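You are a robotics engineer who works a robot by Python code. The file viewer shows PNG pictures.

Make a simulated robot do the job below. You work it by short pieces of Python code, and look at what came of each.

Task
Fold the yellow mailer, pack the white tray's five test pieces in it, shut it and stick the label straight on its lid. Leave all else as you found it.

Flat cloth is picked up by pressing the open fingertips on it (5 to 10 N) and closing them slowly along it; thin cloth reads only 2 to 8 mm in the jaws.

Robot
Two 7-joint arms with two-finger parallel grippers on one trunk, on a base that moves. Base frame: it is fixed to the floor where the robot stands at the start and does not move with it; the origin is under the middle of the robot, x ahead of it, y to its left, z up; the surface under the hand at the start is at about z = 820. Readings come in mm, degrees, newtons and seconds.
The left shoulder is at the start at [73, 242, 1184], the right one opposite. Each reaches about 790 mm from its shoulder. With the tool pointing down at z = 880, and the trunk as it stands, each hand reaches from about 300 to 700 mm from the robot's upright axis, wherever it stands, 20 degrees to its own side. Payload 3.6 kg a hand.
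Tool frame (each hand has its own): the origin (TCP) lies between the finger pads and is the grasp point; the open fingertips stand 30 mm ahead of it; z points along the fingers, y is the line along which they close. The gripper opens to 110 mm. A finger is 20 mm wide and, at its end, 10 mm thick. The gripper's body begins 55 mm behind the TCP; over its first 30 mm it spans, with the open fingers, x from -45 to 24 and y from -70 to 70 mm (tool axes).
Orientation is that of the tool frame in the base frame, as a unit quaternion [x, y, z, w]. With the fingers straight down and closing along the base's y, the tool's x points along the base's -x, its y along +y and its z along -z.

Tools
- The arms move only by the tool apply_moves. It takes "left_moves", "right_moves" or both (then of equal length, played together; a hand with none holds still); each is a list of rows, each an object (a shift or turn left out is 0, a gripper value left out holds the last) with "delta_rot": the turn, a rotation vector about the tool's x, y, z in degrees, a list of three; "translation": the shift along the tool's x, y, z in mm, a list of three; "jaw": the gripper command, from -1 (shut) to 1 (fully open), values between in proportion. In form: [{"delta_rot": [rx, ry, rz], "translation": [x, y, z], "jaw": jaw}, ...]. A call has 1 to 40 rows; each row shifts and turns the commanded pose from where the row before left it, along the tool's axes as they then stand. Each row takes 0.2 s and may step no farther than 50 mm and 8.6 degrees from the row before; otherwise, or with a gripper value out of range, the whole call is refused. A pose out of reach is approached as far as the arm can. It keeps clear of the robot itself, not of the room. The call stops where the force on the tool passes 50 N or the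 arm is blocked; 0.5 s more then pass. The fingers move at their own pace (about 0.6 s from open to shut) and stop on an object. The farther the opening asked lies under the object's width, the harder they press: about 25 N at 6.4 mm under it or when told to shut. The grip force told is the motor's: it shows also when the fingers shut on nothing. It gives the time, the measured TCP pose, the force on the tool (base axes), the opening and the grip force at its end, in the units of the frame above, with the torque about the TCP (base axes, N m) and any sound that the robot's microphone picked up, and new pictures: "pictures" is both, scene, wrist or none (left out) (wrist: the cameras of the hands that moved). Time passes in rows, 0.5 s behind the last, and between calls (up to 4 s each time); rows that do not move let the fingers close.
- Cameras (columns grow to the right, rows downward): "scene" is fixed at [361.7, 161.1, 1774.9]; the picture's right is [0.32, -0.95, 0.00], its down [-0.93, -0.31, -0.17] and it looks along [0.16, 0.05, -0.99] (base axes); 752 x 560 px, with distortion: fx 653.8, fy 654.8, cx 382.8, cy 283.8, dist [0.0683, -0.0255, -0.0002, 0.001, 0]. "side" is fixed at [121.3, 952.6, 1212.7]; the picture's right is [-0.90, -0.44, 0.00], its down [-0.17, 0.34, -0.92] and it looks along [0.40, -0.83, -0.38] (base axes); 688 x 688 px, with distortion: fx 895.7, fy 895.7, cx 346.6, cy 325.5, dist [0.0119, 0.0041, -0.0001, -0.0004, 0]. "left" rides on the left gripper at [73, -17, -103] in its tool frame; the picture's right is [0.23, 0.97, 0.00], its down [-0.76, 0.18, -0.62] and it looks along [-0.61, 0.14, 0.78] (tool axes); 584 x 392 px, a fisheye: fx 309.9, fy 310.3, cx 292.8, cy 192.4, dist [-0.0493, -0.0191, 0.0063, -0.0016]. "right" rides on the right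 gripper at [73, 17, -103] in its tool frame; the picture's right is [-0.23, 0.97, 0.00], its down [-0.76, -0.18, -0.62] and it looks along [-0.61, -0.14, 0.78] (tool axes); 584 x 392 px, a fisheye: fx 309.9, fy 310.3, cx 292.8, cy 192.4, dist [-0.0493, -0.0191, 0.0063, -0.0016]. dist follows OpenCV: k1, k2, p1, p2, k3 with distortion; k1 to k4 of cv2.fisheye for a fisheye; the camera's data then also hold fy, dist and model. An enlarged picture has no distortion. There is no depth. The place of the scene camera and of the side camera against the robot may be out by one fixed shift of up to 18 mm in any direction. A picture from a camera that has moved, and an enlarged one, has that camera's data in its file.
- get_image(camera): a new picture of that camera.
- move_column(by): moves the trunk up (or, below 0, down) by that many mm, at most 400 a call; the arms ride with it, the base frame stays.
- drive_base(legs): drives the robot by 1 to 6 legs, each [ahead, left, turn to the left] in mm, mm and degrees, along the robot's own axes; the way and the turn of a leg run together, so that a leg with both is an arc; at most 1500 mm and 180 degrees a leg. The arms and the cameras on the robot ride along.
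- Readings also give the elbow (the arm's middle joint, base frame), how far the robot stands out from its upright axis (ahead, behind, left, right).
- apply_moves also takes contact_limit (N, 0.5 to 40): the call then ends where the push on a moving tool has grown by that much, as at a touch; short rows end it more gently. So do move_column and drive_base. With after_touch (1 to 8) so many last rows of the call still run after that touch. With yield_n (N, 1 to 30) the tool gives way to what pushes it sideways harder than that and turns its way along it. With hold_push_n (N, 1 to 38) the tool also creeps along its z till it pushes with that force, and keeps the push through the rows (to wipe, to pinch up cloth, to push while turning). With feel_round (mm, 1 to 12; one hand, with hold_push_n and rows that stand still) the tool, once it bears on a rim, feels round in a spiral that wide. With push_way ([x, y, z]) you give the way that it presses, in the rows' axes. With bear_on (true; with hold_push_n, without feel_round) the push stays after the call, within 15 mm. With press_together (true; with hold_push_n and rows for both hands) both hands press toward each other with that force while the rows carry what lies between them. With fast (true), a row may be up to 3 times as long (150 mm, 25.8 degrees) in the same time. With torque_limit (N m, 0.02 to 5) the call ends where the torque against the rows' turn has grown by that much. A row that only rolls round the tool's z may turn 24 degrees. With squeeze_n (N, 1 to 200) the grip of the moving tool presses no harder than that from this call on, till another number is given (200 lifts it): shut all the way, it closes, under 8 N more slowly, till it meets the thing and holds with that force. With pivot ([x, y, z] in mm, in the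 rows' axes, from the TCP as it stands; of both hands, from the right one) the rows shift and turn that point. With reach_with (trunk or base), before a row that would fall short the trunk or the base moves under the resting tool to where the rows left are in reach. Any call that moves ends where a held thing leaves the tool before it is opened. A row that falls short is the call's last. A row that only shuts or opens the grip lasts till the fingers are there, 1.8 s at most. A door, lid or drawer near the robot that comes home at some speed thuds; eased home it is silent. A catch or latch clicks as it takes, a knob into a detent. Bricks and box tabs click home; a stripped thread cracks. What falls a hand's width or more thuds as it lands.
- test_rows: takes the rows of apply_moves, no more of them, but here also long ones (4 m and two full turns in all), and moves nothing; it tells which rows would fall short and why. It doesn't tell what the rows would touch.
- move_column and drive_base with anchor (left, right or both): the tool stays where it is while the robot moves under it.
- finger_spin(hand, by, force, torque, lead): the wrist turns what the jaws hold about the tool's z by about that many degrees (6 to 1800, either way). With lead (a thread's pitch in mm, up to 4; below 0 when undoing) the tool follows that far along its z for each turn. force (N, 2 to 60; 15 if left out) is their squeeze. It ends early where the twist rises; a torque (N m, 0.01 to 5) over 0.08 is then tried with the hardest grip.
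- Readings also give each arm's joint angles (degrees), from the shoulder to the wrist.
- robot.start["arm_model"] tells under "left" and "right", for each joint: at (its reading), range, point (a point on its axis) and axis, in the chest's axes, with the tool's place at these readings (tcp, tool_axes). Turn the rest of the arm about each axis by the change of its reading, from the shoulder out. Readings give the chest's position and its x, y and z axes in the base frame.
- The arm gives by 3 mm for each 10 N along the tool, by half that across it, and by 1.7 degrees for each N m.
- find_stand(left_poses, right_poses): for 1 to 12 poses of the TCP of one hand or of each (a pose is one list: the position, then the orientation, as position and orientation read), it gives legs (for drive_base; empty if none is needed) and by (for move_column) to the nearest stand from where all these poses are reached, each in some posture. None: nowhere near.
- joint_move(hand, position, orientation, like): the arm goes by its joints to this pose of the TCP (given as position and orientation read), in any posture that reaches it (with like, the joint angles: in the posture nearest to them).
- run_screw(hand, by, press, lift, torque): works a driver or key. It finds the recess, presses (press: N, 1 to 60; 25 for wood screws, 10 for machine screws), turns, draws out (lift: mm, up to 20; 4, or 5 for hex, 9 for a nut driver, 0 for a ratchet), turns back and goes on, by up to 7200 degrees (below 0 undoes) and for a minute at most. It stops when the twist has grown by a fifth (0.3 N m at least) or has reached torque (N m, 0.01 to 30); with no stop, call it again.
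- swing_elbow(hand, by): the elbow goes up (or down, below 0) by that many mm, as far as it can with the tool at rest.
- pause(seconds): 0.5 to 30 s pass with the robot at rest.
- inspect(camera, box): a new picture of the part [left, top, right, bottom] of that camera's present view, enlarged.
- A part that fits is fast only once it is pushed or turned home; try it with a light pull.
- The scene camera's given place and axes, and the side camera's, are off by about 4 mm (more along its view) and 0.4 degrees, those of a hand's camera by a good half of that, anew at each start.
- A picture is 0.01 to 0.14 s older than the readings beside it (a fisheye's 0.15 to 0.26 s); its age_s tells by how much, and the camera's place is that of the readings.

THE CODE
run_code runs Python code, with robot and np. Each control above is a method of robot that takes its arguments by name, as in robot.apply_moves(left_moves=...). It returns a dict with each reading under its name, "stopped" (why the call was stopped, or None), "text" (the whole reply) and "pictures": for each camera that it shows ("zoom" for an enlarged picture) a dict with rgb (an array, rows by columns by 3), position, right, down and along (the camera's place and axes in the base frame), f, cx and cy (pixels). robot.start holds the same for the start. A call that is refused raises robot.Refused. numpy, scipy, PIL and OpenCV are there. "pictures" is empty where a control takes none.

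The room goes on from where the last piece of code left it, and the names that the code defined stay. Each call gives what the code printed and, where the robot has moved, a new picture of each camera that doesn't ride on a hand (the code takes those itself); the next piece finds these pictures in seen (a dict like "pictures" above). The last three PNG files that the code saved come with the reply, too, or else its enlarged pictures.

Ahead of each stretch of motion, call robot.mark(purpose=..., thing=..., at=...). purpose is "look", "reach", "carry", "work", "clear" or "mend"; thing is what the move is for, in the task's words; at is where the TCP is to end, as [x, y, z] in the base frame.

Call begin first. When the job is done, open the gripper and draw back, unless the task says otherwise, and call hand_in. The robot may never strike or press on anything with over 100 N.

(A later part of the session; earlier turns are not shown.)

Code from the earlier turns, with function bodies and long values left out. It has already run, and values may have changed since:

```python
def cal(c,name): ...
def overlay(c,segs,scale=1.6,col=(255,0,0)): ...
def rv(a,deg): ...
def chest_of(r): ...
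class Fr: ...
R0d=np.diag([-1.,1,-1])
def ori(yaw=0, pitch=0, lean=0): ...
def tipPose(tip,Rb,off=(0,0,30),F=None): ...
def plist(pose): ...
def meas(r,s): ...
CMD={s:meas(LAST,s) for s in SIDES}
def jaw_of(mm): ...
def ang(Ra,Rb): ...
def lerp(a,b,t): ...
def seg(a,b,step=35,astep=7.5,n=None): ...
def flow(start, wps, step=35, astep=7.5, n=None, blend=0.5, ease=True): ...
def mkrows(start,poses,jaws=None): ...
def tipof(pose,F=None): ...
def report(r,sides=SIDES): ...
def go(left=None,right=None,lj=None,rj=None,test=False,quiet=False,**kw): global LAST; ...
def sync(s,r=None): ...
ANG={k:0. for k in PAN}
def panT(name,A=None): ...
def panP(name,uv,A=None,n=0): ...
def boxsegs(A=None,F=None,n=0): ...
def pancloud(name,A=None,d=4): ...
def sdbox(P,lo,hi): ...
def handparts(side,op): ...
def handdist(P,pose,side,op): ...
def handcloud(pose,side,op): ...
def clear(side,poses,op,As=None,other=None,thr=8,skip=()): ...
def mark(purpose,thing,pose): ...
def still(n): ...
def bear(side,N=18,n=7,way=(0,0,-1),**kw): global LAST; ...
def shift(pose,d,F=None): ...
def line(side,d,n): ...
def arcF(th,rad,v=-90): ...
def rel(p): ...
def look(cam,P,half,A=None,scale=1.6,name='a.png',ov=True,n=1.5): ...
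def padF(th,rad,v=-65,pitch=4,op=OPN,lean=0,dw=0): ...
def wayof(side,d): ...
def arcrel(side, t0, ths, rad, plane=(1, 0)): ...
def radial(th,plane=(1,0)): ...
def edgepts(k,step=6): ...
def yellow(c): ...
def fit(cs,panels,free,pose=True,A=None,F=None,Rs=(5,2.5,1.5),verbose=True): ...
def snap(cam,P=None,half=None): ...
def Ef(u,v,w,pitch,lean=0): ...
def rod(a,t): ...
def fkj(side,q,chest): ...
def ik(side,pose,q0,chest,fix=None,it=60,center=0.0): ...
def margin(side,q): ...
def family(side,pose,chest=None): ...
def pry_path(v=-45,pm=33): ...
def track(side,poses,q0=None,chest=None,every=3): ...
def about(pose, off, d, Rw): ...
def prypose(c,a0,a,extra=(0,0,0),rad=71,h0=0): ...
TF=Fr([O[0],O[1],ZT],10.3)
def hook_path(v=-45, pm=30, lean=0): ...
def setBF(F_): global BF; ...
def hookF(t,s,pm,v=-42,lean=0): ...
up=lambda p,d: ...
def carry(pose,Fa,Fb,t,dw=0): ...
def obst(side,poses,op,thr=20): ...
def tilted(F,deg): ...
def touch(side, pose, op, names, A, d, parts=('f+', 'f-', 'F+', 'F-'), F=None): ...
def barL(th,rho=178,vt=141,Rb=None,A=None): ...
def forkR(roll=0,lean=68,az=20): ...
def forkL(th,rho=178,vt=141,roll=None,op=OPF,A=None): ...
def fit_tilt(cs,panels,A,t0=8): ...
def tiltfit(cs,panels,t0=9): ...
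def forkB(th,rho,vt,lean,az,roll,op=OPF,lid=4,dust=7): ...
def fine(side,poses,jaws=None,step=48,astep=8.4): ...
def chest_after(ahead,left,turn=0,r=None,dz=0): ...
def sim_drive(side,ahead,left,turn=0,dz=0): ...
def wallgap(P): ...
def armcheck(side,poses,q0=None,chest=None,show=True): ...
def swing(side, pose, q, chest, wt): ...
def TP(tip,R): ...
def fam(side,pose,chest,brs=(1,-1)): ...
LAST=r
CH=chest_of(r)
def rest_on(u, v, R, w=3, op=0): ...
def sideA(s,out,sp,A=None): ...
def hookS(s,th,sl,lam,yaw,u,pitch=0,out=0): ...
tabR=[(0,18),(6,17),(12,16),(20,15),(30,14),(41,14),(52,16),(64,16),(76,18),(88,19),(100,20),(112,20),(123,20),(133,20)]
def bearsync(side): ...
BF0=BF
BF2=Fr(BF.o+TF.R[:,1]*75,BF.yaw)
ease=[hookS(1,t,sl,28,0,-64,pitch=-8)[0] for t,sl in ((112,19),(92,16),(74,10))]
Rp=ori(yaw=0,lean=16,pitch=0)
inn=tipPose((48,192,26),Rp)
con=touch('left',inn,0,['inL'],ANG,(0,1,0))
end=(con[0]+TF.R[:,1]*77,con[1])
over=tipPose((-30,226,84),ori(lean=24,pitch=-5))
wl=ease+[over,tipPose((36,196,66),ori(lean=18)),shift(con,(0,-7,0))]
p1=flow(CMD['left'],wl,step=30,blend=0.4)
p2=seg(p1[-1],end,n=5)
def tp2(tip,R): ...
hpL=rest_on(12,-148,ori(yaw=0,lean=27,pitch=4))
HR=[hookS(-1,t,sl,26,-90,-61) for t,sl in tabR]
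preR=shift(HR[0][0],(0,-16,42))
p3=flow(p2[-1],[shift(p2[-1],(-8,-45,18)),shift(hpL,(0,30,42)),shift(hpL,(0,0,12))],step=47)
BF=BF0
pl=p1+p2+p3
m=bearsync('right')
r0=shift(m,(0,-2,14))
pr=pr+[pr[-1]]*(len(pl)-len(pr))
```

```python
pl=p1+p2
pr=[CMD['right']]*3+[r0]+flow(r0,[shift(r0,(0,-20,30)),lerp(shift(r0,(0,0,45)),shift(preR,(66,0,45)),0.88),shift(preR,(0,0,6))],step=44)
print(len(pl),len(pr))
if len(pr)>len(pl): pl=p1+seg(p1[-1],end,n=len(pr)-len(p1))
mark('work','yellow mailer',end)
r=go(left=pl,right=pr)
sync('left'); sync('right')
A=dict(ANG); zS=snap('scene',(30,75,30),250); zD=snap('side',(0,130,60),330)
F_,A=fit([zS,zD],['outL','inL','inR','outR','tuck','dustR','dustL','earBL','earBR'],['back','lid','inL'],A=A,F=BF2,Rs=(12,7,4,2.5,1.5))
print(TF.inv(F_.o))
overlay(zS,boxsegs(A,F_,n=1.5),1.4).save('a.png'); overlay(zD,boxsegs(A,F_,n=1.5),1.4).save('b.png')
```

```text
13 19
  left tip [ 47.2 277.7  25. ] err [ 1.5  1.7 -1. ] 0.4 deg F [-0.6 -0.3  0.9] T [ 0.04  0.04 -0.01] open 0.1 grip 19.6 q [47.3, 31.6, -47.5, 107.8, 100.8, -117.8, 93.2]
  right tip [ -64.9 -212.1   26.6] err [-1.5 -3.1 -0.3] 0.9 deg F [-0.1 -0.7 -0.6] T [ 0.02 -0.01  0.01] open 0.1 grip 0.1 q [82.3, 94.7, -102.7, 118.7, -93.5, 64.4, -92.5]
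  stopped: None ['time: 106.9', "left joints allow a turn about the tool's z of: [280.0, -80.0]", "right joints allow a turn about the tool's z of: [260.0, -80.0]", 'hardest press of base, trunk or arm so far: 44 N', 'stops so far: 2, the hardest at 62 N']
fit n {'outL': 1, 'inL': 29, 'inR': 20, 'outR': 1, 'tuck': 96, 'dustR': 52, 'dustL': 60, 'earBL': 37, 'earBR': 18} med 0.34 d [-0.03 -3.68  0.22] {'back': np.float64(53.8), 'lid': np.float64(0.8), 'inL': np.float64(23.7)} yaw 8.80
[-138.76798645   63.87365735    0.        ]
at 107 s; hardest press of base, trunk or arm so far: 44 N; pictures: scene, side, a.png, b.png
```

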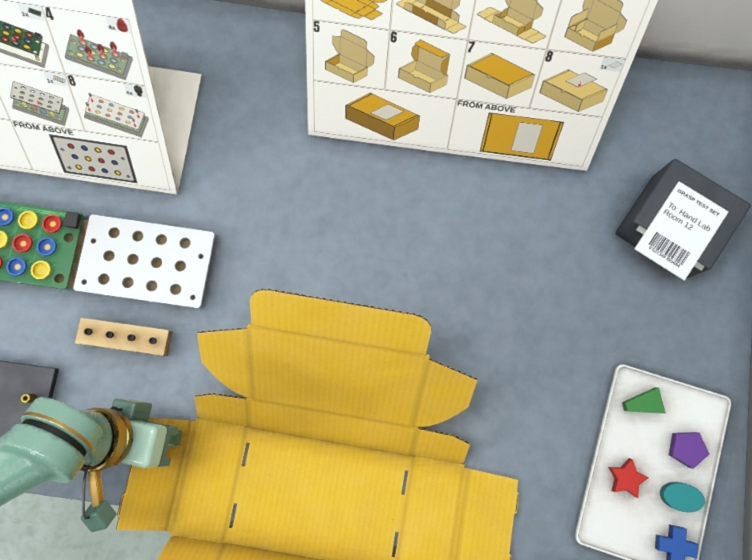

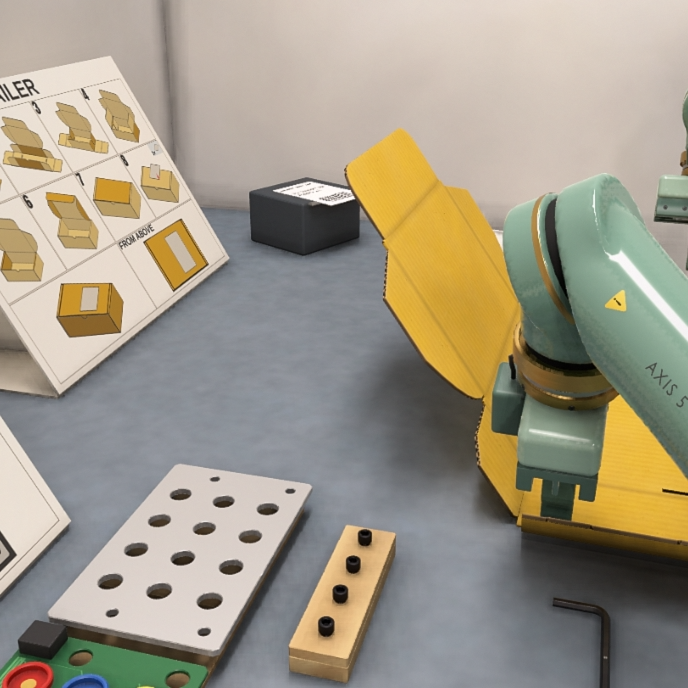

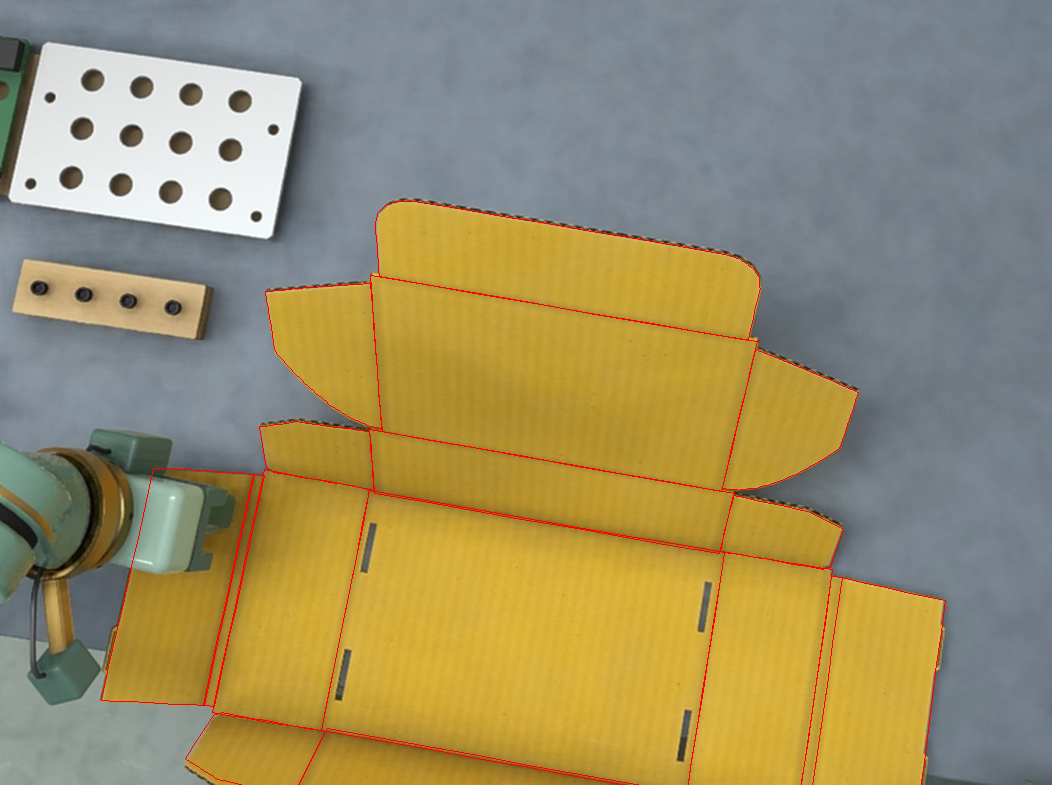

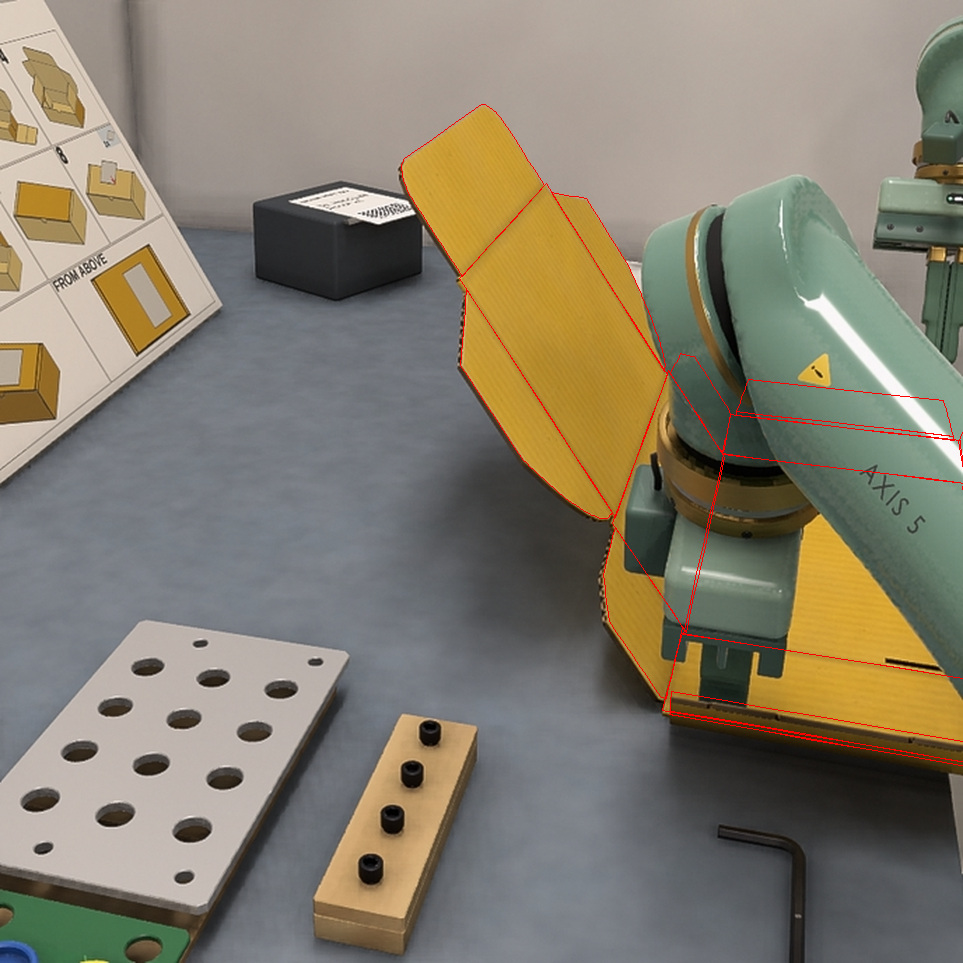

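```python
setBF(F_); ANG.update(back=53.8,lid=0.8,spL=18,inL=28)
hpL=rest_on(12,-148,ori(yaw=0,lean=27,pitch=4))
HR=[hookS(-1,t,sl,26,-90,-61) for t,sl in tabR]; preR=shift(HR[0][0],(0,-16,38))
pl=flow(CMD['left'],[shift(CMD['left'],(-8,-45,16)),shift(hpL,(0,30,40)),shift(hpL,(0,0,3))],step=47)
pr=seg(CMD['right'],preR,n=len(pl))
print(tipof(CMD['right']).round(1),tipof(preR).round(1))
clear('left',pl,0,thr=10,other=(pr,0)); armcheck('left',pl); clear('right',pr,0); obst('right',[p for p,_ in HR],0)
t=go(left=pl,test=True)
if 'every row' in t['text']:
    mark('reach','right side wall of the yellow mailer',pl[-1])
    r=go(left=pl)
```

```text
box in table frame [-138.8   63.5    0. ] 8.83
[ -63.8 -282.8   26.6] [ -61.  -283.7   17.1]
clear left {'hand': (109.7, 8), ('outR', 'f+'): (3.1, 8), ('outR', 'f-'): (7.7, 8), 'table': (6.0, 8)}
arm left  table gap 96 joint margin 8 err 0.000 end q [ 55. -15. -70.  73.  70. -89. 100.] elbow TF [-238.  286.  169.]
clear right {}
obst right {'table': (8.0, 0)}
test 9 rows: every row is in reach
  left tip [  13.9 -150.2    8.1] err [ 1.9 -2.6 -2.9] 0.7 deg F [ 0.4 -0.7  0.1] T [-0.05 -0.03  0.04] open 0.1 grip 19.5 q [49.9, -17.8, -64.2, 72.2, 64.7, -94.1, 98.0]
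  stopped: None ['time: 109.1', "left joints allow a turn about the tool's z of: [270.0, -20.0]", 'hardest press of base, trunk or arm so far: 44 N', 'stops so far: 2, the hardest at 62 N']
at 109 s; hardest press of base, trunk or arm so far: 44 N; pictures: scene, side
```

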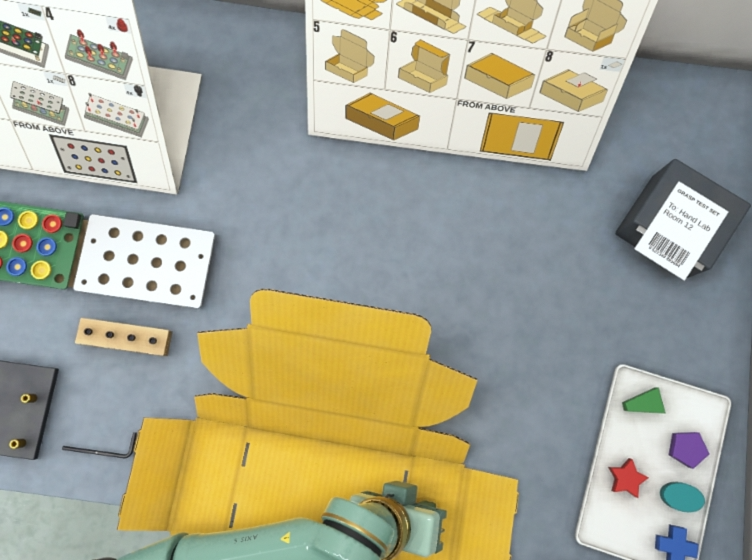

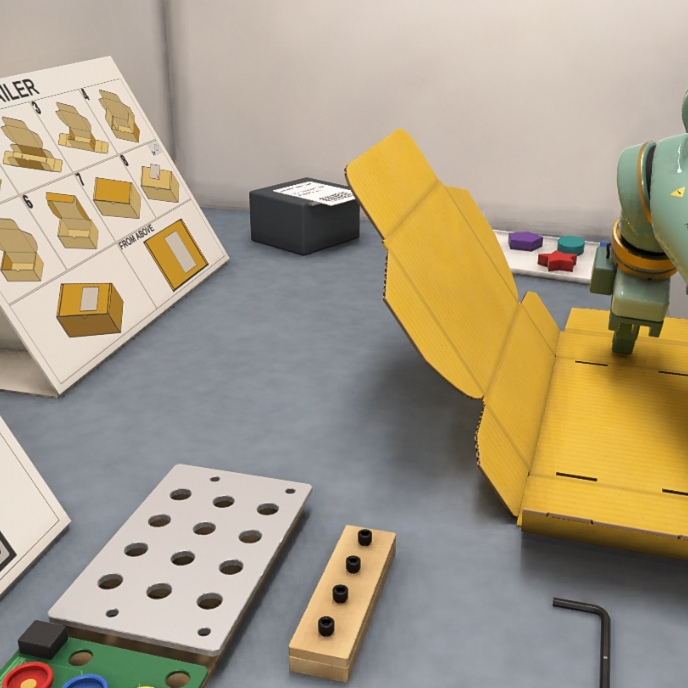

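```python
mark('work','right side wall of the yellow mailer',hpL)
r=bear('left',26,6)
sync('right')
cR=snap('right')
A=dict(ANG); zS=snap('scene',(30,0,30),250); zD=snap('side',(0,60,60),330)
F_,A=fit([zS,zD],['outL','inL','inR','tuck','dustR','dustL','earBL','earBR'],['back','lid','inL'],A=A,Rs=(4,2.5,1.5))
edge=[(TF.P((-184,v,0)),TF.P((-184,v+40,0))) for v in range(-400,0,40)]
overlay(cR,boxsegs(A,F_,n=1.5)+edge,2).save('a.png')
```

```text
left tip [  12.7 -148.2    5. ] err [ 0.5 -0.1 -6.2] 0.5 deg F [ 0.7  5.1 26.1] T [-0.    0.04 -0.03] open 0.1 grip 19.9 q [49.4, -17.4, -64.2, 72.1, 63.8, -92.3, 96.8]
  right tip [ -65.  -282.    27.8] err [-1.2  0.8  1.2] 0.1 deg F [-0.6  0.1  0.2] T [ 0.01 -0.   -0.02] open 0.1 grip 0.1 q [82.3, 94.4, -102.7, 118.5, -93.6, 64.4, -92.5]
  stopped: None ['time: 110.4', "left joints allow a turn about the tool's z of: [270.0, -20.0]", 'hardest press of base, trunk or arm so far: 44 N', 'stops so far: 2, the hardest at 62 N']
fit n {'outL': 2, 'inL': 33, 'inR': 46, 'tuck': 96, 'dustR': 61, 'dustL': 60, 'earBL': 37, 'earBR': 37} med 0.33 d [0.24 0.2  0.01] {'back': np.float64(53.9), 'lid': np.float64(0.8), 'inL': np.float64(26.9)} yaw 8.84
at 110 s; hardest press of base, trunk or arm so far: 44 N; pictures: scene, side, a.png
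```

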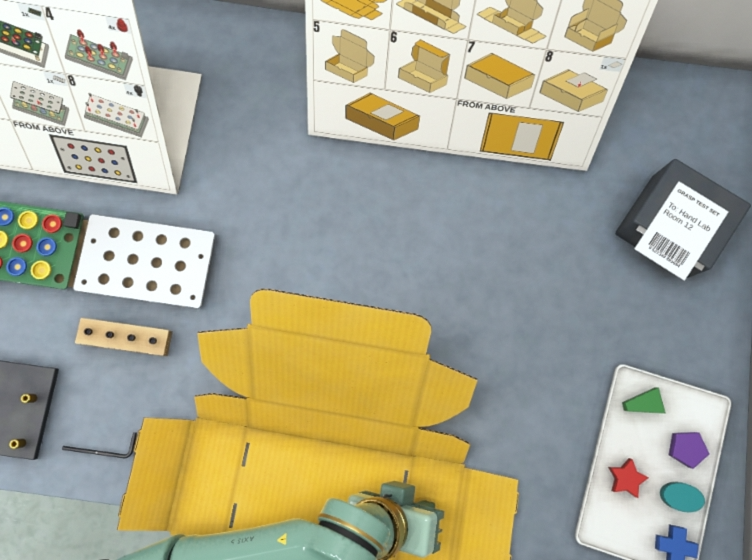

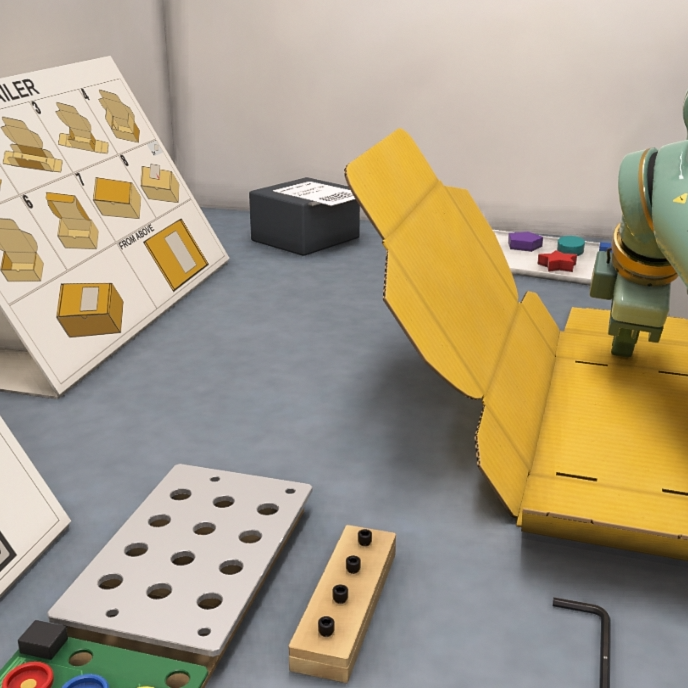

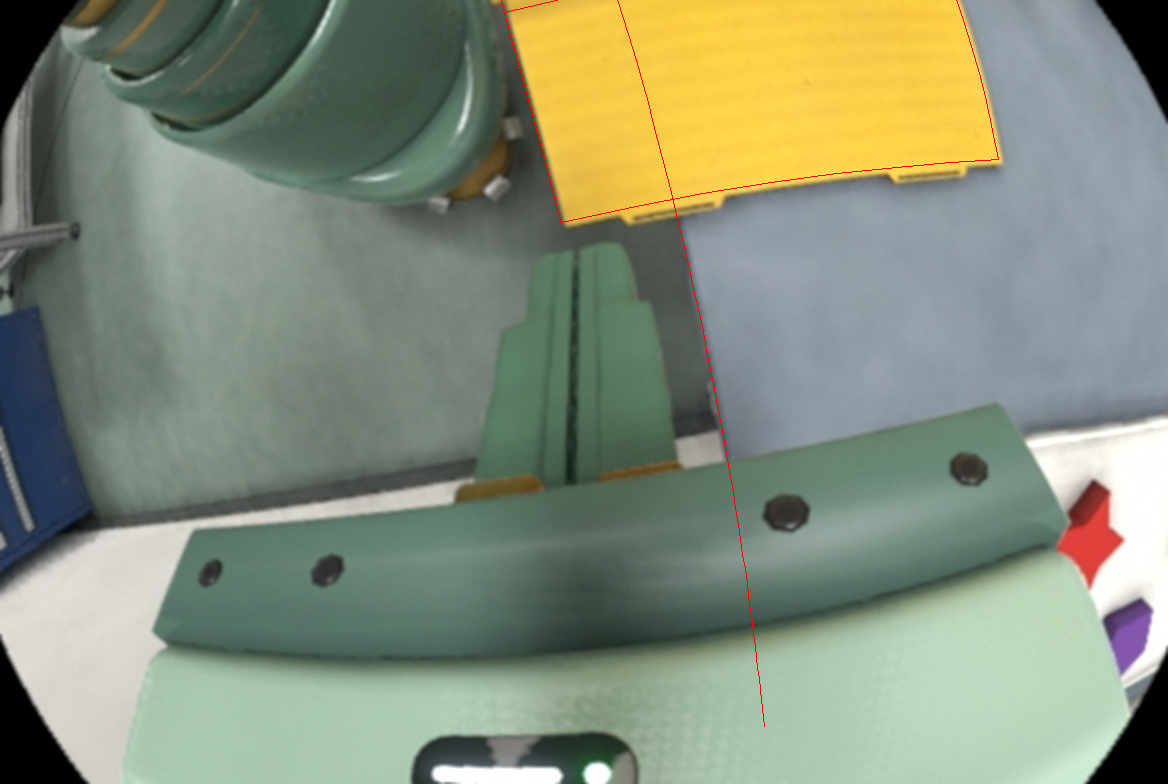

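```python
setBF(F_); ANG.update(back=53.9,inL=27)
tabR=[(0,19),(6,18),(12,17),(20,16),(30,15),(41,15),(52,17),(64,16),(76,18),(88,19),(100,20),(112,20),(123,20),(134,20)]
HR=[hookS(-1,t,sl,26,-90,-59) for t,sl in tabR]
ps=[]
for (p,A),(t,sl) in zip(HR,tabR):
    a=np.radians(t); ps.append(shift(p,np.array([0,-np.cos(a),np.sin(a)])*(3 if t<45 else 1.5 if t<60 else 0)))
pa=[shift(ps[0],(0,-12,20)),shift(ps[0],(0,-4,0))]+ps
clear('right',ps,0,[a for _,a in HR],other=(CMD['left'],0),thr=5); obst('right',pa,0); armcheck('right',pa)
clear('left',[CMD['left']]*len(HR),0,[a for _,a in HR],thr=12,skip=('outR',))
mark('work','right inner wall of the yellow mailer',pa[-1])
r=go(right=fine('right',pa)+[pa[-1]])
report(r,['left'])
cR=snap('right'); overlay(cR,boxsegs(HR[-1][1],n=1.5),1.6).save('a.png')
cL=snap('left'); overlay(cL,boxsegs(HR[-1][1],n=1.5),1.6).save('b.png')
```

```text
box in table frame [-138.5   63.3    0. ] 8.87
clear right {('inR', 'f+'): (-0.0, 7), ('inR', 'f-'): (-0.0, 7), 'table': (-26.2, 0), 'hand': (33.8, 13)}
obst right {'table': (5.6, 2)}
arm right wall gap 38 table gap 125 joint margin 14 err 0.000 end q [  71.   83.  -89.  130. -108.   62.  -64.] elbow TF [-397. -395.  332.]
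clear left {'table': (-0.3, 0), ('inR', 'F-'): (5.3, 13)}
  right tip [ -58.4 -169.1   40.6] err [0.5 0.6 1.2] 0.1 deg F [ 0.8 -2.5  0. ] T [-0.02 -0.04 -0.04] open 0.1 grip 0.0 q [85.2, 82.4, -104.4, 130.6, -106.1, 59.5, -62.6]
  stopped: None ['time: 114.0', "right joints allow a turn about the tool's z of: [230.0, -110.0]", 'hardest press of base, trunk or arm so far: 44 N', 'stops so far: 2, the hardest at 62 N']
  left tip [  12.3 -147.9    4.9] err [0. 0. 0.] 0.2 deg F [ 1.1  5.3 25. ] T [ 0.03  0.03 -0.01] open 0.1 grip 19.9 q [49.3, -17.4, -64.3, 72.0, 63.8, -92.2, 96.6]
  stopped: None ['time: 114.0', "right joints allow a turn about the tool's z of: [230.0, -110.0]", 'hardest press of base, trunk or arm so far: 44 N', 'stops so far: 2, the hardest at 62 N']
at 114 s; hardest press of base, trunk or arm so far: 44 N; pictures: scene, side, a.png, b.png
```

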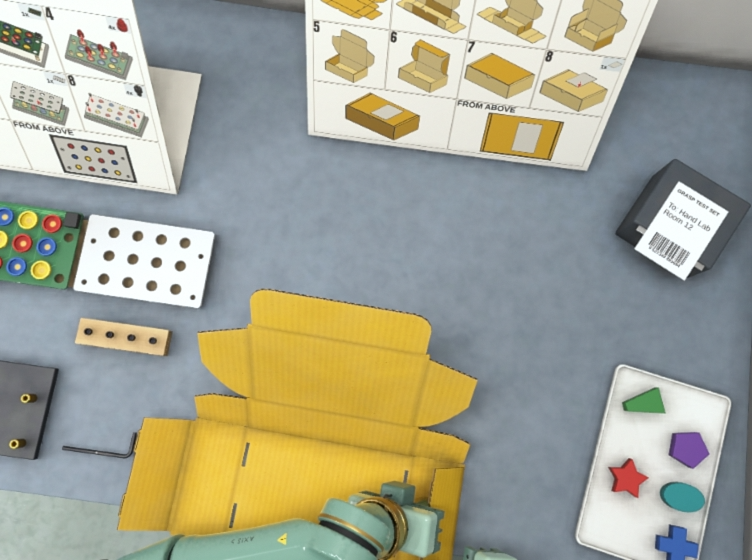

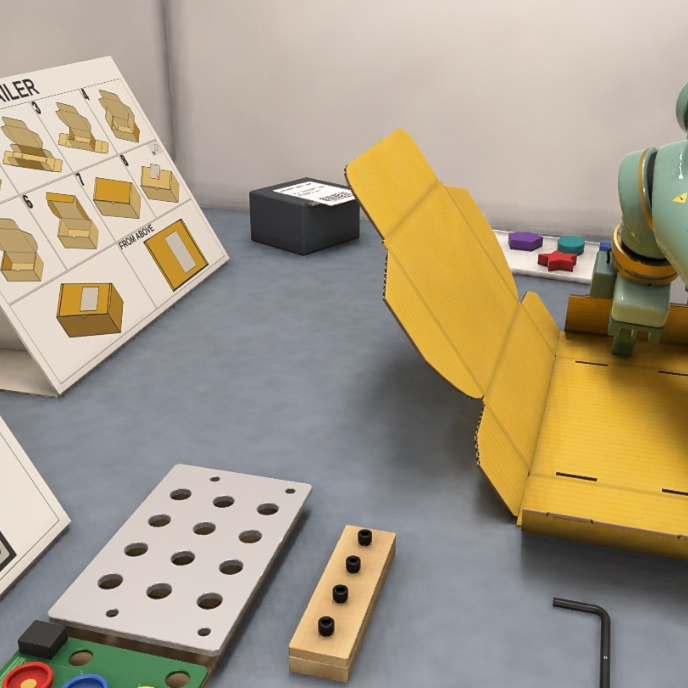

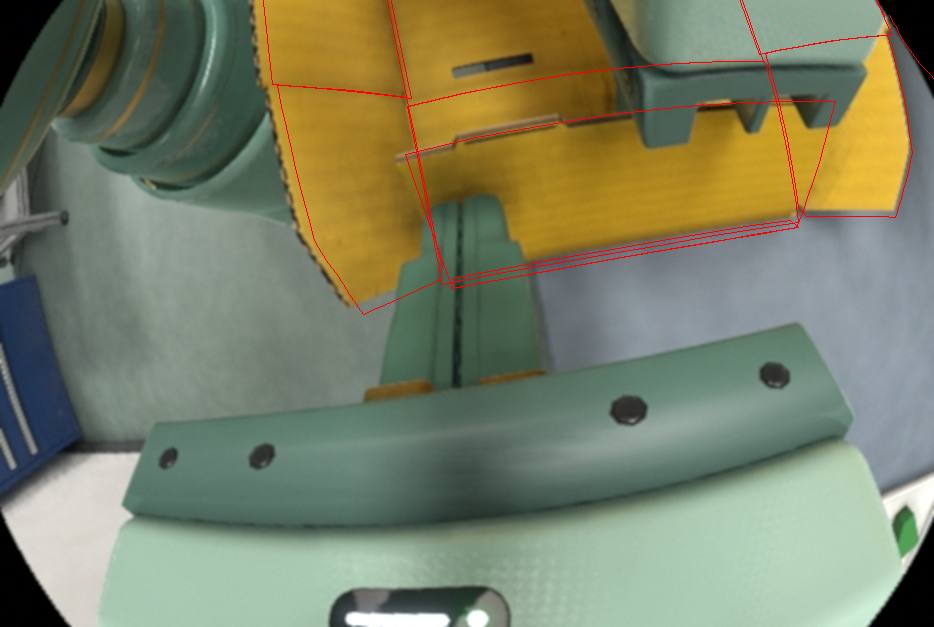

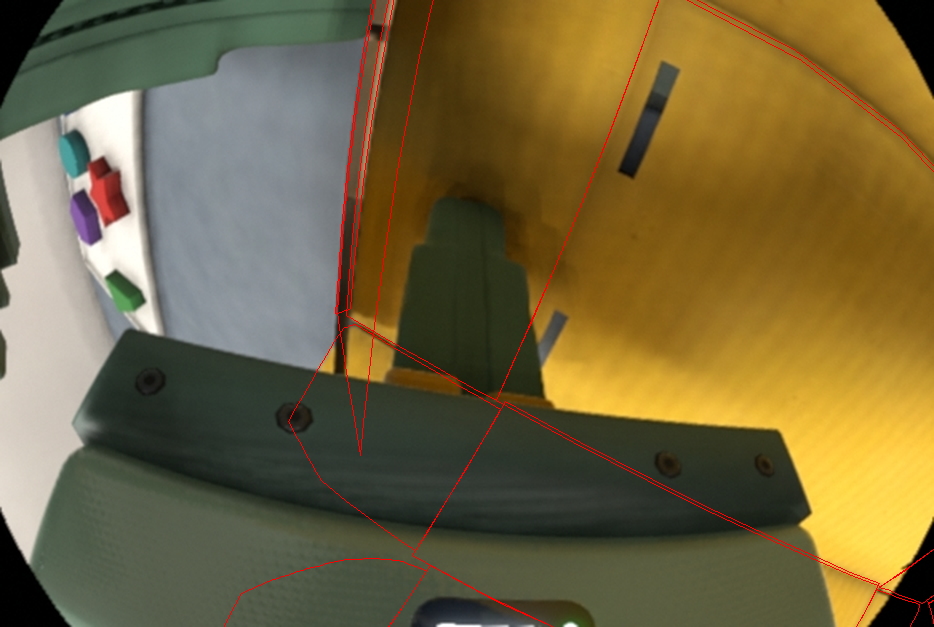

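```python
A=dict(HR[-1][1]); A['front']=63
_,A=fit([cR],['earFR','front'],['front'],A=A,pose=False,Rs=(5,2.5,1.5))
ANG.update(front=round(float(A['front']),1),spR=18,inR=27)
def earP(s,fb,th,phi,L=50,sh=30,gam=35,yaw=0,dp=0,gap=0):
    side='left' if s>0 else 'right'; k='ear'+fb+('L' if s>0 else 'R'); wall='front' if fb=='F' else 'back'; f=-1 if fb=='F' else 1
    A=dict(ANG); A[wall]=phi; A[k]=th
    Rb=rv([0,1,0],f*(90-phi-dp))@rv([1,0,0],-s*gam)@rv([0,0,1],yaw)@R0d
    Rp,_=panT(k,A); n=Rp[:,2]; E=panP(k,(f*(76.5+sh),s*(115.7+L)),A,-1.5)
    cs_=np.array([Rb@np.array([x,y,0.]) for x in(-10,10) for y in(-10,10)]); dd=cs_@n
    wts=np.exp((dd-dd.max())/4); c=(cs_*wts[:,None]).sum(0)/wts.sum()
    p=tipPose(E-c-n*3,Rb); p=touch(side,p,0,[k],A,n)
    return shift(p,-n*gap),A
BF0=BF; BF2=Fr(BF.o+BF.R[:,0]*68,BF.yaw); BF=BF2
hpL=rest_on(12,25,ori(yaw=0,lean=24,pitch=4))
ths=[0,15,30,45,60,75,90,105,120,130,138]
def wphi(p0,th): return p0+(12*np.cos(np.radians(th))*min(1,th/15) if th<90 else 8*np.cos(np.radians(th)))
for yw in (-20,-50,-90):
  for gam in (30,42):
    EF=[earP(-1,'F',t,wphi(ANG['front'],t),gam=gam,yaw=yw,dp=ANG['front']-wphi(ANG['front'],t)+5) for t in ths]
    EB=[earP(-1,'B',t,wphi(ANG['back'],t),gam=gam,yaw=yw,dp=ANG['back']-wphi(ANG['back'],t)+8) for t in ths]
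    print('--- yaw',yw,'gam',gam)
    clear('right',[p for p,_ in EF],0,[a for _,a in EF],other=(hpL,0),thr=8,skip=('earFR',))
    clear('right',[p for p,_ in EB],0,[a for _,a in EB],other=(hpL,0),thr=8,skip=('earBR',))
    q=armcheck('right',flow(CMD['right'],[EF[0][0]])+[p for p,_ in EF]); armcheck('right',flow(EF[-1][0],[EB[0][0]])+[p for p,_ in EB],q)
BF=BF0
```

```text
fit n {'earFR': 7, 'front': 0} med 0.33 d  {'front': np.float64(64.7)} yaw 8.87
--- yaw -20 gam 30
clear right {'hand': (108.4, 10)}
clear right {('dustR', 'body'): (-4.8, 2), 'table': (7.8, 0), 'hand': (101.7, 10)}
arm right wall gap 40 table gap 157 joint margin 10 err 0.000 end q [  69.   70.  -89.  131. -134.   49. -109.] elbow TF [-339. -372.  298.]
arm right wall gap 72 table gap 139 joint margin -7 err 0.166 end q [  88.   32. -101.   58.  -80.  100. -165.] elbow TF [-185. -231.  309.]
--- yaw -20 gam 42
clear right {'hand': (106.6, 10), ('inR', 'body'): (4.2, 4)}
clear right {('dustR', 'body'): (6.6, 0), 'table': (6.9, 0), 'hand': (101.6, 10), ('inR', 'body'): (7.3, 4)}
arm right wall gap 40 table gap 130 joint margin 4 err 0.000 end q [  66.   73.  -89.  125. -107.   32. -130.] elbow TF [-356. -379.  299.]
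arm right wall gap 65 table gap 115 joint margin -8 err 0.216 end q [  83.   37.  -95.   59.  -72.   96. -167.] elbow TF [-202. -253.  289.]
--- yaw -50 gam 30
clear right {'hand': (101.6, 10)}
clear right {('dustR', 'cam'): (-0.1, 1), 'table': (5.8, 0), 'hand': (104.3, 10), ('dustR', 'body'): (-6.0, 3), ('lid', 'body'): (5.7, 10)}
arm right wall gap 40 table gap 159 joint margin 10 err 0.000 end q [  69.   69.  -88.  131. -134.   50.  -79.] elbow TF [-336. -370.  297.]
arm right wall gap 73 table gap 136 joint margin 2 err 0.217 end q [  88.   31. -101.   56.  -80.  101. -135.] elbow TF [-183. -228.  307.]
--- yaw -50 gam 42
clear right {'hand': (101.0, 10)}
clear right {'table': (5.4, 0), 'hand': (103.0, 10), ('dustR', 'body'): (5.1, 10)}
arm right wall gap 40 table gap 132 joint margin 13 err 0.000 end q [  68.   72.  -90.  125. -107.   32.  -99.] elbow TF [-353. -378.  302.]
arm right wall gap 66 table gap 120 joint margin -40 err 0.227 end q [  81.   -9.  -87.  -36. -118.  150.  154.] elbow TF [-168.  -14.  275.]
--- yaw -90 gam 30
clear right {'hand': (105.3, 10)}
clear right {('dustR', 'cam'): (-13.3, 3), 'table': (4.7, 0), 'hand': (105.3, 10), ('dustR', 'stalk'): (2.4, 3), ('dustR', 'body'): (1.6, 5)}
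arm right wall gap 41 table gap 158 joint margin 11 err 0.000 end q [  70.   69.  -90.  131. -134.   48.  -39.] elbow TF [-338. -371.  300.]
arm right wall gap 72 table gap 137 joint margin 18 err 0.179 end q [  88.   32. -102.   57.  -79.  100.  -96.] elbow TF [-184. -230.  309.]
--- yaw -90 gam 42
clear right {'hand': (104.6, 10)}
clear right {('dustR', 'cam'): (-1.2, 3), 'table': (2.9, 0), 'hand': (104.7, 10), ('dustR', 'body'): (3.2, 10)}
arm right wall gap 40 table gap 131 joint margin 14 err 0.000 end q [  70.   73.  -93.  125. -106.   31.  -59.] elbow TF [-353. -378.  304.]
arm right wall gap 65 table gap 117 joint margin -41 err 0.237 end q [  87.   -7.  -68.  -36. -128.  138. -160.] elbow TF [-157.  -25.  312.]
at 114 s; hardest press of base, trunk or arm so far: 44 N; pictures: none, as the robot has not moved
```

```python
BF0=BF; BF2=Fr(BF.o+BF.R[:,0]*58,BF.yaw); BF=BF2
hpL=rest_on(12,25,ori(yaw=0,lean=24,pitch=4))
def earP(s,fb,th,phi,Rb,L=50,sh=30,gap=0):
    side='left' if s>0 else 'right'; k='ear'+fb+('L' if s>0 else 'R'); wall='front' if fb=='F' else 'back'; f=-1 if fb=='F' else 1
    A=dict(ANG); A[wall]=phi; A[k]=th
    Rp,_=panT(k,A); n=Rp[:,2]; E=panP(k,(f*(76.5+sh),s*(115.7+L)),A,-1.5)
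    cs_=np.array([Rb@np.array([x,y,0.]) for x in(-10,10) for y in(-10,10)]); dd=cs_@n
    wts=np.exp((dd-dd.max())/4); c=(cs_*wts[:,None]).sum(0)/wts.sum()
    p=tipPose(E-c-n*3,Rb); p=touch(side,p,0,[k],A,n)
    return shift(p,-n*gap),A
for yw,ln,pb in ((-30,40,-18),(-30,45,-12),(-45,45,-12),(-45,38,-22),(-15,45,-12)):
    EF=[earP(-1,'F',t,wphi(ANG['front'],t),ori(yaw=yw,pitch=14,lean=-28)) for t in ths]
    EB=[earP(-1,'B',t,wphi(ANG['back'],t),ori(yaw=yw,pitch=pb,lean=-ln),L=54,sh=33) for t in ths]
    print('--- yaw',yw,'lean',ln,pb)
    clear('right',[p for p,_ in EF],0,[a for _,a in EF],other=(hpL,0),thr=8,skip=('earFR',))
    clear('right',[p for p,_ in EB],0,[a for _,a in EB],other=(hpL,0),thr=8,skip=('earBR',))
    q=armcheck('right',flow(CMD['right'],[EF[0][0]])+[p for p,_ in EF]); q=armcheck('right',flow(EF[-1][0],[EB[0][0]]),q); armcheck('right',[p for p,_ in EB],q)
print([tipof(p).round(0) for p,_ in EF]); print([tipof(p).round(0) for p,_ in EB])
BF=BF0
```

```text
--- yaw -30 lean 40 -18
clear right {'hand': (102.5, 10)}
clear right {('dustR', 'body'): (6.6, 0), 'hand': (97.9, 10)}
arm right wall gap 41 table gap 167 joint margin 8 err 0.000 end q [  72.   68.  -89.  132. -133.   56.  -92.] elbow TF [-328. -367.  299.]
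arm right wall gap 74 table gap 128 joint margin -3 err 0.000 end q [ 81.  25. -98.  20. -84. 116. 156.] elbow TF [-177. -192.  273.]
arm right wall gap 146 table gap 128 joint margin -8 err 0.000 end q [  80.   40.  -86.   69.  -84.   93. -164.] elbow TF [-216. -270.  283.]
--- yaw -30 lean 45 -12
clear right {'hand': (102.5, 10)}
clear right {'hand': (97.7, 10)}
arm right wall gap 41 table gap 167 joint margin 8 err 0.000 end q [  72.   68.  -89.  132. -133.   56.  -92.] elbow TF [-328. -367.  299.]
arm right wall gap 73 table gap 119 joint margin -5 err 0.000 end q [ 79.  34. -91.  36. -78. 104. 165.] elbow TF [-201. -242.  271.]
arm right wall gap 127 table gap 119 joint margin -7 err 0.000 end q [  75.   45.  -82.   75.  -80.   83. -161.] elbow TF [-236. -291.  273.]
--- yaw -45 lean 45 -12
clear right {'hand': (99.6, 10)}
clear right {'hand': (96.4, 10)}
arm right wall gap 41 table gap 168 joint margin 8 err 0.000 end q [  72.   67.  -90.  132. -132.   57.  -77.] elbow TF [-327. -366.  300.]
arm right wall gap 74 table gap 119 joint margin -7 err 0.000 end q [ 79.  33. -90.  34. -78. 104. 179.] elbow TF [-199. -237.  270.]
arm right wall gap 126 table gap 119 joint margin -7 err 0.000 end q [  75.   45.  -82.   76.  -80.   84. -146.] elbow TF [-237. -291.  272.]
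--- yaw -45 lean 38 -22
clear right {'hand': (99.6, 10)}
clear right {('dustR', 'body'): (0.5, 2), 'hand': (96.5, 10)}
arm right wall gap 41 table gap 168 joint margin 8 err 0.000 end q [  72.   67.  -90.  132. -132.   57.  -77.] elbow TF [-327. -366.  300.]
arm right wall gap 76 table gap 134 joint margin -4 err 0.136 end q [  84.   20. -110.   15.  -75.  120.  167.] elbow TF [-166. -117.  255.]
arm right wall gap 161 table gap 140 joint margin -7 err 0.106 end q [  86.   37.  -97.   64.  -78.   95. -153.] elbow TF [-199. -253.  303.]
--- yaw -15 lean 45 -12
clear right {'hand': (105.7, 10)}
clear right {'table': (6.3, 0), 'hand': (99.9, 10)}
arm right wall gap 41 table gap 166 joint margin 9 err 0.000 end q [  72.   68.  -90.  132. -133.   56. -107.] elbow TF [-330. -368.  300.]
arm right wall gap 72 table gap 116 joint margin -7 err 0.000 end q [ 79.  34. -92.  34. -77. 104. 149.] elbow TF [-200. -239.  270.]
arm right wall gap 128 table gap 116 joint margin -8 err 0.000 end q [  78.   46.  -86.   75.  -76.   82. -177.] elbow TF [-234. -292.  281.]
[array([-110., -169.,   19.]), array([ -84., -168.,   28.]), array([ -72., -164.,   31.]), array([ -63., -158.,   34.]), array([ -53., -150.,   38.]), array([ -44., -139.,   43.]), array([ -40., -128.,   46.]), array([ -41., -115.,   46.]), array([ -46., -102.,   46.]), array([-50., -94.,  45.]), array([-54., -87.,  44.])]
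[array([ 113., -173.,   16.]), array([  88., -173.,   30.]), array([  76., -170.,   34.]), array([  66., -162.,   39.]), array([  59., -151.,   44.]), array([  55., -139.,   49.]), array([  51., -125.,   54.]), array([  49., -111.,   56.]), array([ 51., -97.,  55.]), array([ 56., -88.,  52.]), array([ 60., -82.,  51.])]
at 114 s; hardest press of base, trunk or arm so far: 44 N; pictures: none, as the robot has not moved
```

```python
hpL=rest_on(2,28,ori(yaw=0,lean=24,pitch=2))
def raiseS(s,al,Rb,u,sl,sig=None,op=0,part=('f+','f-','F+','F-')):
    side='left' if s>0 else 'right'; k='L' if s>0 else 'R'; z=Rb[:,2]
    lam=np.degrees(np.arctan2(-s*z[1]*-1*-1,-z[2])) if False else np.degrees(np.arctan2(-s*z[1],-z[2]))
    sig=sig if sig is not None else max(45,90-lam-al+1)
    A=dict(ANG); A['out'+k]=al; A['sp'+k]=sig*0.42; A['in'+k]=sig*0.58
    dd=np.array([0,-s*np.cos(np.radians(lam)),np.sin(np.radians(lam))])
    if al<=90-lam:
        E=panP('sp'+k,(u,s*194),A,-1.5); p=tipPose(E+z*sl-dd*14,Rb); d=dd
    else:
        d=panT('out'+k,A)[0][:,2]; E=panP('out'+k,(u,s*(190.5-sl)),A,-1.5)
        w=max((Rb@np.array([x,y,0]))@dd for x in(-10,10) for y in(-10,10)); p=tipPose(E-dd*w-d*3,Rb)
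    return touch(side,p,0,['out'+k,'sp'+k],A,d),A
for yw,ln,pf,pb in ((-90,35,0,0),(-75,38,0,-4),(-65,38,-6,-6),(-90,28,-5,-10)):
    EF=[earP(-1,'F',t,wphi(ANG['front'],t),ori(yaw=yw,pitch=pf,lean=-ln),L=54,sh=33) for t in ths]
    EB=[earP(-1,'B',t,wphi(ANG['back'],t),ori(yaw=yw,pitch=pb,lean=-ln-5),L=54,sh=33) for t in ths]
    print('--- yaw',yw,'lean',ln,pf,pb)
    clear('right',[p for p,_ in EF],0,[a for _,a in EF],other=(hpL,0),thr=8,skip=('earFR',))
    clear('right',[p for p,_ in EB],0,[a for _,a in EB],other=(hpL,0),thr=8,skip=('earBR',))
    q=armcheck('right',flow(CMD['right'],[EF[0][0]])+[p for p,_ in EF]); q=armcheck('right',flow(EF[-1][0],[EB[0][0]]),q); q=armcheck('right',[p for p,_ in EB],q)
    print([tipof(p).round(0) for p,_ in EF[:4]],[tipof(p).round(0) for p,_ in EB[:4]])
```

```text
--- yaw -90 lean 35 0 0
clear right {'hand': (104.0, 10)}
clear right {('inR', 'body'): (7.0, 0), 'table': (3.9, 0), 'hand': (104.8, 10)}
arm right wall gap 38 table gap 164 joint margin 11 err 0.000 end q [  73.   72.  -93.  131. -107.   53.  -50.] elbow TF [-346. -377.  309.]
arm right wall gap 64 table gap 127 joint margin 16 err 0.000 end q [  72.   57.  -85.   78.  -77.   70. -104.] elbow TF [-283. -335.  280.]
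arm right wall gap 74 table gap 127 joint margin 37 err 0.000 end q [ 72.  60. -83. 106. -90.  60. -73.] elbow TF [-295. -345.  286.]
[array([-117., -174.,   20.]), array([ -89., -176.,   31.]), array([ -72., -172.,   34.]), array([ -60., -162.,   38.])] [array([ 124., -175.,   10.]), array([  97., -177.,   28.]), array([  80., -172.,   35.]), array([  68., -162.,   42.])]
--- yaw -75 lean 38 0 -4
clear right {'hand': (100.9, 10)}
clear right {'table': (5.3, 0), 'hand': (104.9, 10)}
arm right wall gap 38 table gap 158 joint margin 12 err 0.000 end q [  71.   73.  -92.  130. -103.   50.  -69.] elbow TF [-352. -379.  308.]
arm right wall gap 62 table gap 122 joint margin 18 err 0.000 end q [  72.   55.  -85.   73.  -75.   77. -126.] elbow TF [-274. -327.  276.]
arm right wall gap 78 table gap 122 joint margin 42 err 0.000 end q [ 71.  58. -82. 101. -84.  64. -96.] elbow TF [-289. -339.  280.]
[array([-115., -172.,   22.]), array([ -87., -174.,   32.]), array([ -70., -171.,   34.]), array([ -58., -164.,   37.])] [array([ 121., -174.,   13.]), array([  95., -174.,   29.]), array([  79., -168.,   37.]), array([  69., -161.,   42.])]
--- yaw -65 lean 38 -6 -6
clear right {'hand': (99.4, 10)}
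clear right {'table': (6.6, 0), 'hand': (103.5, 10)}
arm right wall gap 39 table gap 152 joint margin 13 err 0.000 end q [ 72.  70. -91. 125. -96.  56. -88.] elbow TF [-338. -372.  304.]
arm right wall gap 69 table gap 123 joint margin 22 err 0.000 end q [  73.   53.  -85.   71.  -77.   81. -137.] elbow TF [-268. -322.  275.]
arm right wall gap 81 table gap 123 joint margin 35 err 0.000 end q [  71.   57.  -81.   99.  -84.   68. -108.] elbow TF [-286. -336.  278.]
[array([-119., -171.,   23.]), array([ -90., -173.,   34.]), array([ -72., -172.,   35.]), array([ -57., -164.,   38.])] [array([ 120., -172.,   15.]), array([  94., -172.,   31.]), array([  80., -167.,   37.]), array([  68., -160.,   42.])]
--- yaw -90 lean 28 -5 -10
clear right {'hand': (98.1, 10)}
clear right {('dustR', 'cam'): (1.0, 1), 'table': (5.5, 0), 'hand': (106.4, 10)}
arm right wall gap 40 table gap 171 joint margin 10 err 0.000 end q [  77.   67.  -93.  129. -110.   65.  -50.] elbow TF [-319. -364.  307.]
arm right wall gap 76 table gap 142 joint margin 19 err 0.000 end q [  78.   50.  -90.   72.  -86.   85. -105.] elbow TF [-250. -311.  288.]
arm right wall gap 94 table gap 142 joint margin 43 err 0.000 end q [ 78.  53. -86.  98. -93.  77. -78.] elbow TF [-262. -322.  291.]
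[array([-120., -174.,   20.]), array([ -92., -177.,   32.]), array([ -75., -175.,   35.]), array([ -62., -165.,   40.])] [array([ 120., -174.,   12.]), array([  95., -176.,   28.]), array([  79., -171.,   35.]), array([  68., -162.,   41.])]
at 114 s; hardest press of base, trunk or arm so far: 44 N; pictures: none, as the robot has not moved
```

```python
RF=ori(yaw=-82,pitch=0,lean=-35); RB=ori(yaw=-78,pitch=-4,lean=-42)
EF=[earP(-1,'F',t,wphi(ANG['front'],t),RF,L=54,sh=33) for t in ths]
preF=earP(-1,'F',0,ANG['front'],RF,L=54,sh=35,gap=9)[0]
ease=[hookS(-1,t,sl,26,-90,-59)[0] for t,sl in ((112,19),(90,16),(68,10))]
pr=flow(CMD['right'],ease+[tipPose((-105,-226,64),ori(yaw=-86,lean=-31)),shift(preF,(-6,-12,12)),preF],step=30,blend=0.4)
m=bearsync('left'); l0=shift(m,(0,2,14))
pl=[CMD['left']]*3+[l0]+flow(l0,[shift(l0,(0,20,18)),shift(hpL,(0,-20,26)),shift(hpL,(0,0,3))],step=46,n=max(1,len(pr)-4))
print(len(pl),len(pr),[tipof(p).round(0) for p in pr])
clear('right',pr[3:],0,thr=10,other=(pl[3:],0)); clear('left',pl[3:],0,thr=10); armcheck('right',pr); armcheck('left',pl)
t=go(left=pl,right=pr,test=True)
if 'every row' in t['text']:
    mark('reach','front right ear of the yellow mailer',pr[-1])
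    r=go(left=pl,right=pr)
```

```text
10 7 [array([ -59., -182.,   47.]), array([ -59., -210.,   54.]), array([ -73., -228.,   57.]), array([-102., -223.,   61.]), array([-118., -204.,   47.]), array([-129., -183.,   29.]), array([-124., -173.,   20.])]
clear right {'hand': (95.6, 1), ('earFR', 'F+'): (8.4, 3)}
clear left {('base', 'f+'): (3.0, 6), ('base', 'f-'): (7.2, 6), 'table': (6.0, 6)}
arm right wall gap 37 table gap 166 joint margin 9 err 0.000 end q [  73.   93. -105.  134.  -96.   45.  -83.] elbow TF [-450. -402.  351.]
arm left  table gap 88 joint margin 6 err 0.000 end q [  51.   14.  -66.  105.   83. -101.  104.] elbow TF [-240.  445.  145.]
test 10 rows: every row is in reach
  left tip [ 0.9 28.6  7. ] err [-1.1  0.4 -3.3] 0.5 deg F [-0.2 -0.8  0.4] T [-0.03  0.02 -0.02] open 0.1 grip 19.7 q [43.9, 10.8, -57.8, 106.0, 81.4, -110.1, 104.1]
  right tip [-123.6 -173.2   20.7] err [ 0.6 -0.2  1. ] 0.2 deg F [ 0.3  0.8 -0.3] T [-0.02  0.01  0.  ] open 0.1 grip 0.2 q [80.8, 93.6, -112.7, 135.1, -96.4, 45.3, -82.9]
  stopped: None ['time: 116.4', "left joints allow a turn about the tool's z of: [280.0, -70.0]", "right joints allow a turn about the tool's z of: [250.0, -90.0]", 'hardest press of base, trunk or arm so far: 44 N', 'stops so far: 2, the hardest at 62 N']
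at 116 s; hardest press of base, trunk or arm so far: 44 N; pictures: scene, side
```

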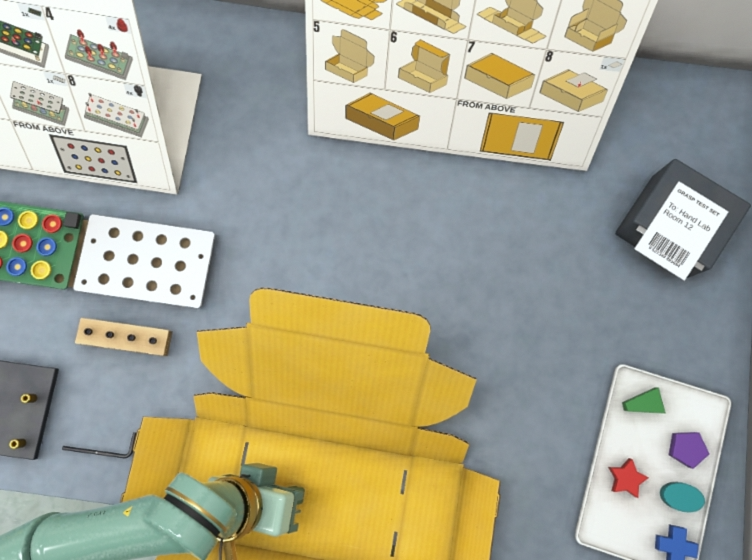

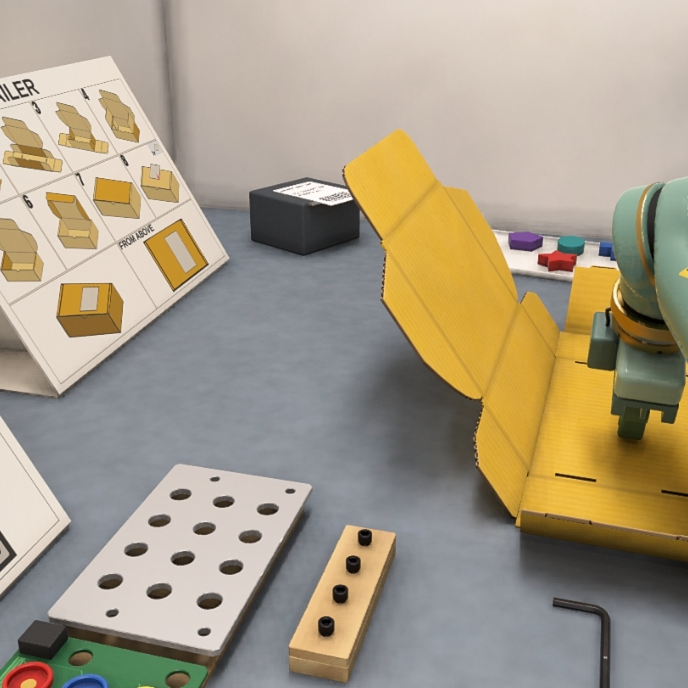

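```python
mark('work','base of the yellow mailer',hpL)
r=bear('left',28,6); sync('right')
cR=snap('right'); cL=snap('left')
A=dict(ANG); zS=snap('scene',(30,0,30),250); zD=snap('side',(0,60,60),330)
F_,A=fit([zS,zD,cR,cL],['inL','inR','tuck','dustR','dustL','earBL','earBR','earFR','front'],['back','lid','inL','inR','front'],A=A,Rs=(5,2.5,1.5))
overlay(cR,boxsegs(A,F_,n=1.5),1.6).save('a.png'); overlay(cL,boxsegs(A,F_,n=1.5),1.6).save('b.png')
```

```text
left tip [ 1.9 30.   3.2] err [-0.2  2.1 -7.3] 0.4 deg F [ 0.7  4.4 28.2] T [-0.04  0.03 -0.03] open 0.1 grip 19.9 q [43.3, 10.9, -57.7, 105.6, 80.4, -108.7, 102.6]
  right tip [-124.5 -172.5   19.8] err [-0.3  0.6  0.1] 0.2 deg F [-0.5  0.1  0.3] T [ 0.04 -0.03  0.03] open 0.1 grip 0.1 q [80.7, 93.5, -112.7, 135.0, -96.4, 45.2, -82.8]
  stopped: None ['time: 117.8', "left joints allow a turn about the tool's z of: [270.0, -80.0]", 'hardest press of base, trunk or arm so far: 44 N', 'stops so far: 2, the hardest at 62 N']
fit n {'inL': 21, 'inR': 48, 'tuck': 97, 'dustR': 83, 'dustL': 60, 'earBL': 37, 'earBR': 56, 'earFR': 16, 'front': 0} med 0.38 d [ 0.49  1.48 -0.16] {'back': np.float64(53.9), 'lid': np.float64(0.5), 'inL': np.float64(26.3), 'inR': np.float64(50.4), 'front': np.float64(66.1)} yaw 8.71
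at 118 s; hardest press of base, trunk or arm so far: 44 N; pictures: scene, side, a.png, b.png
```

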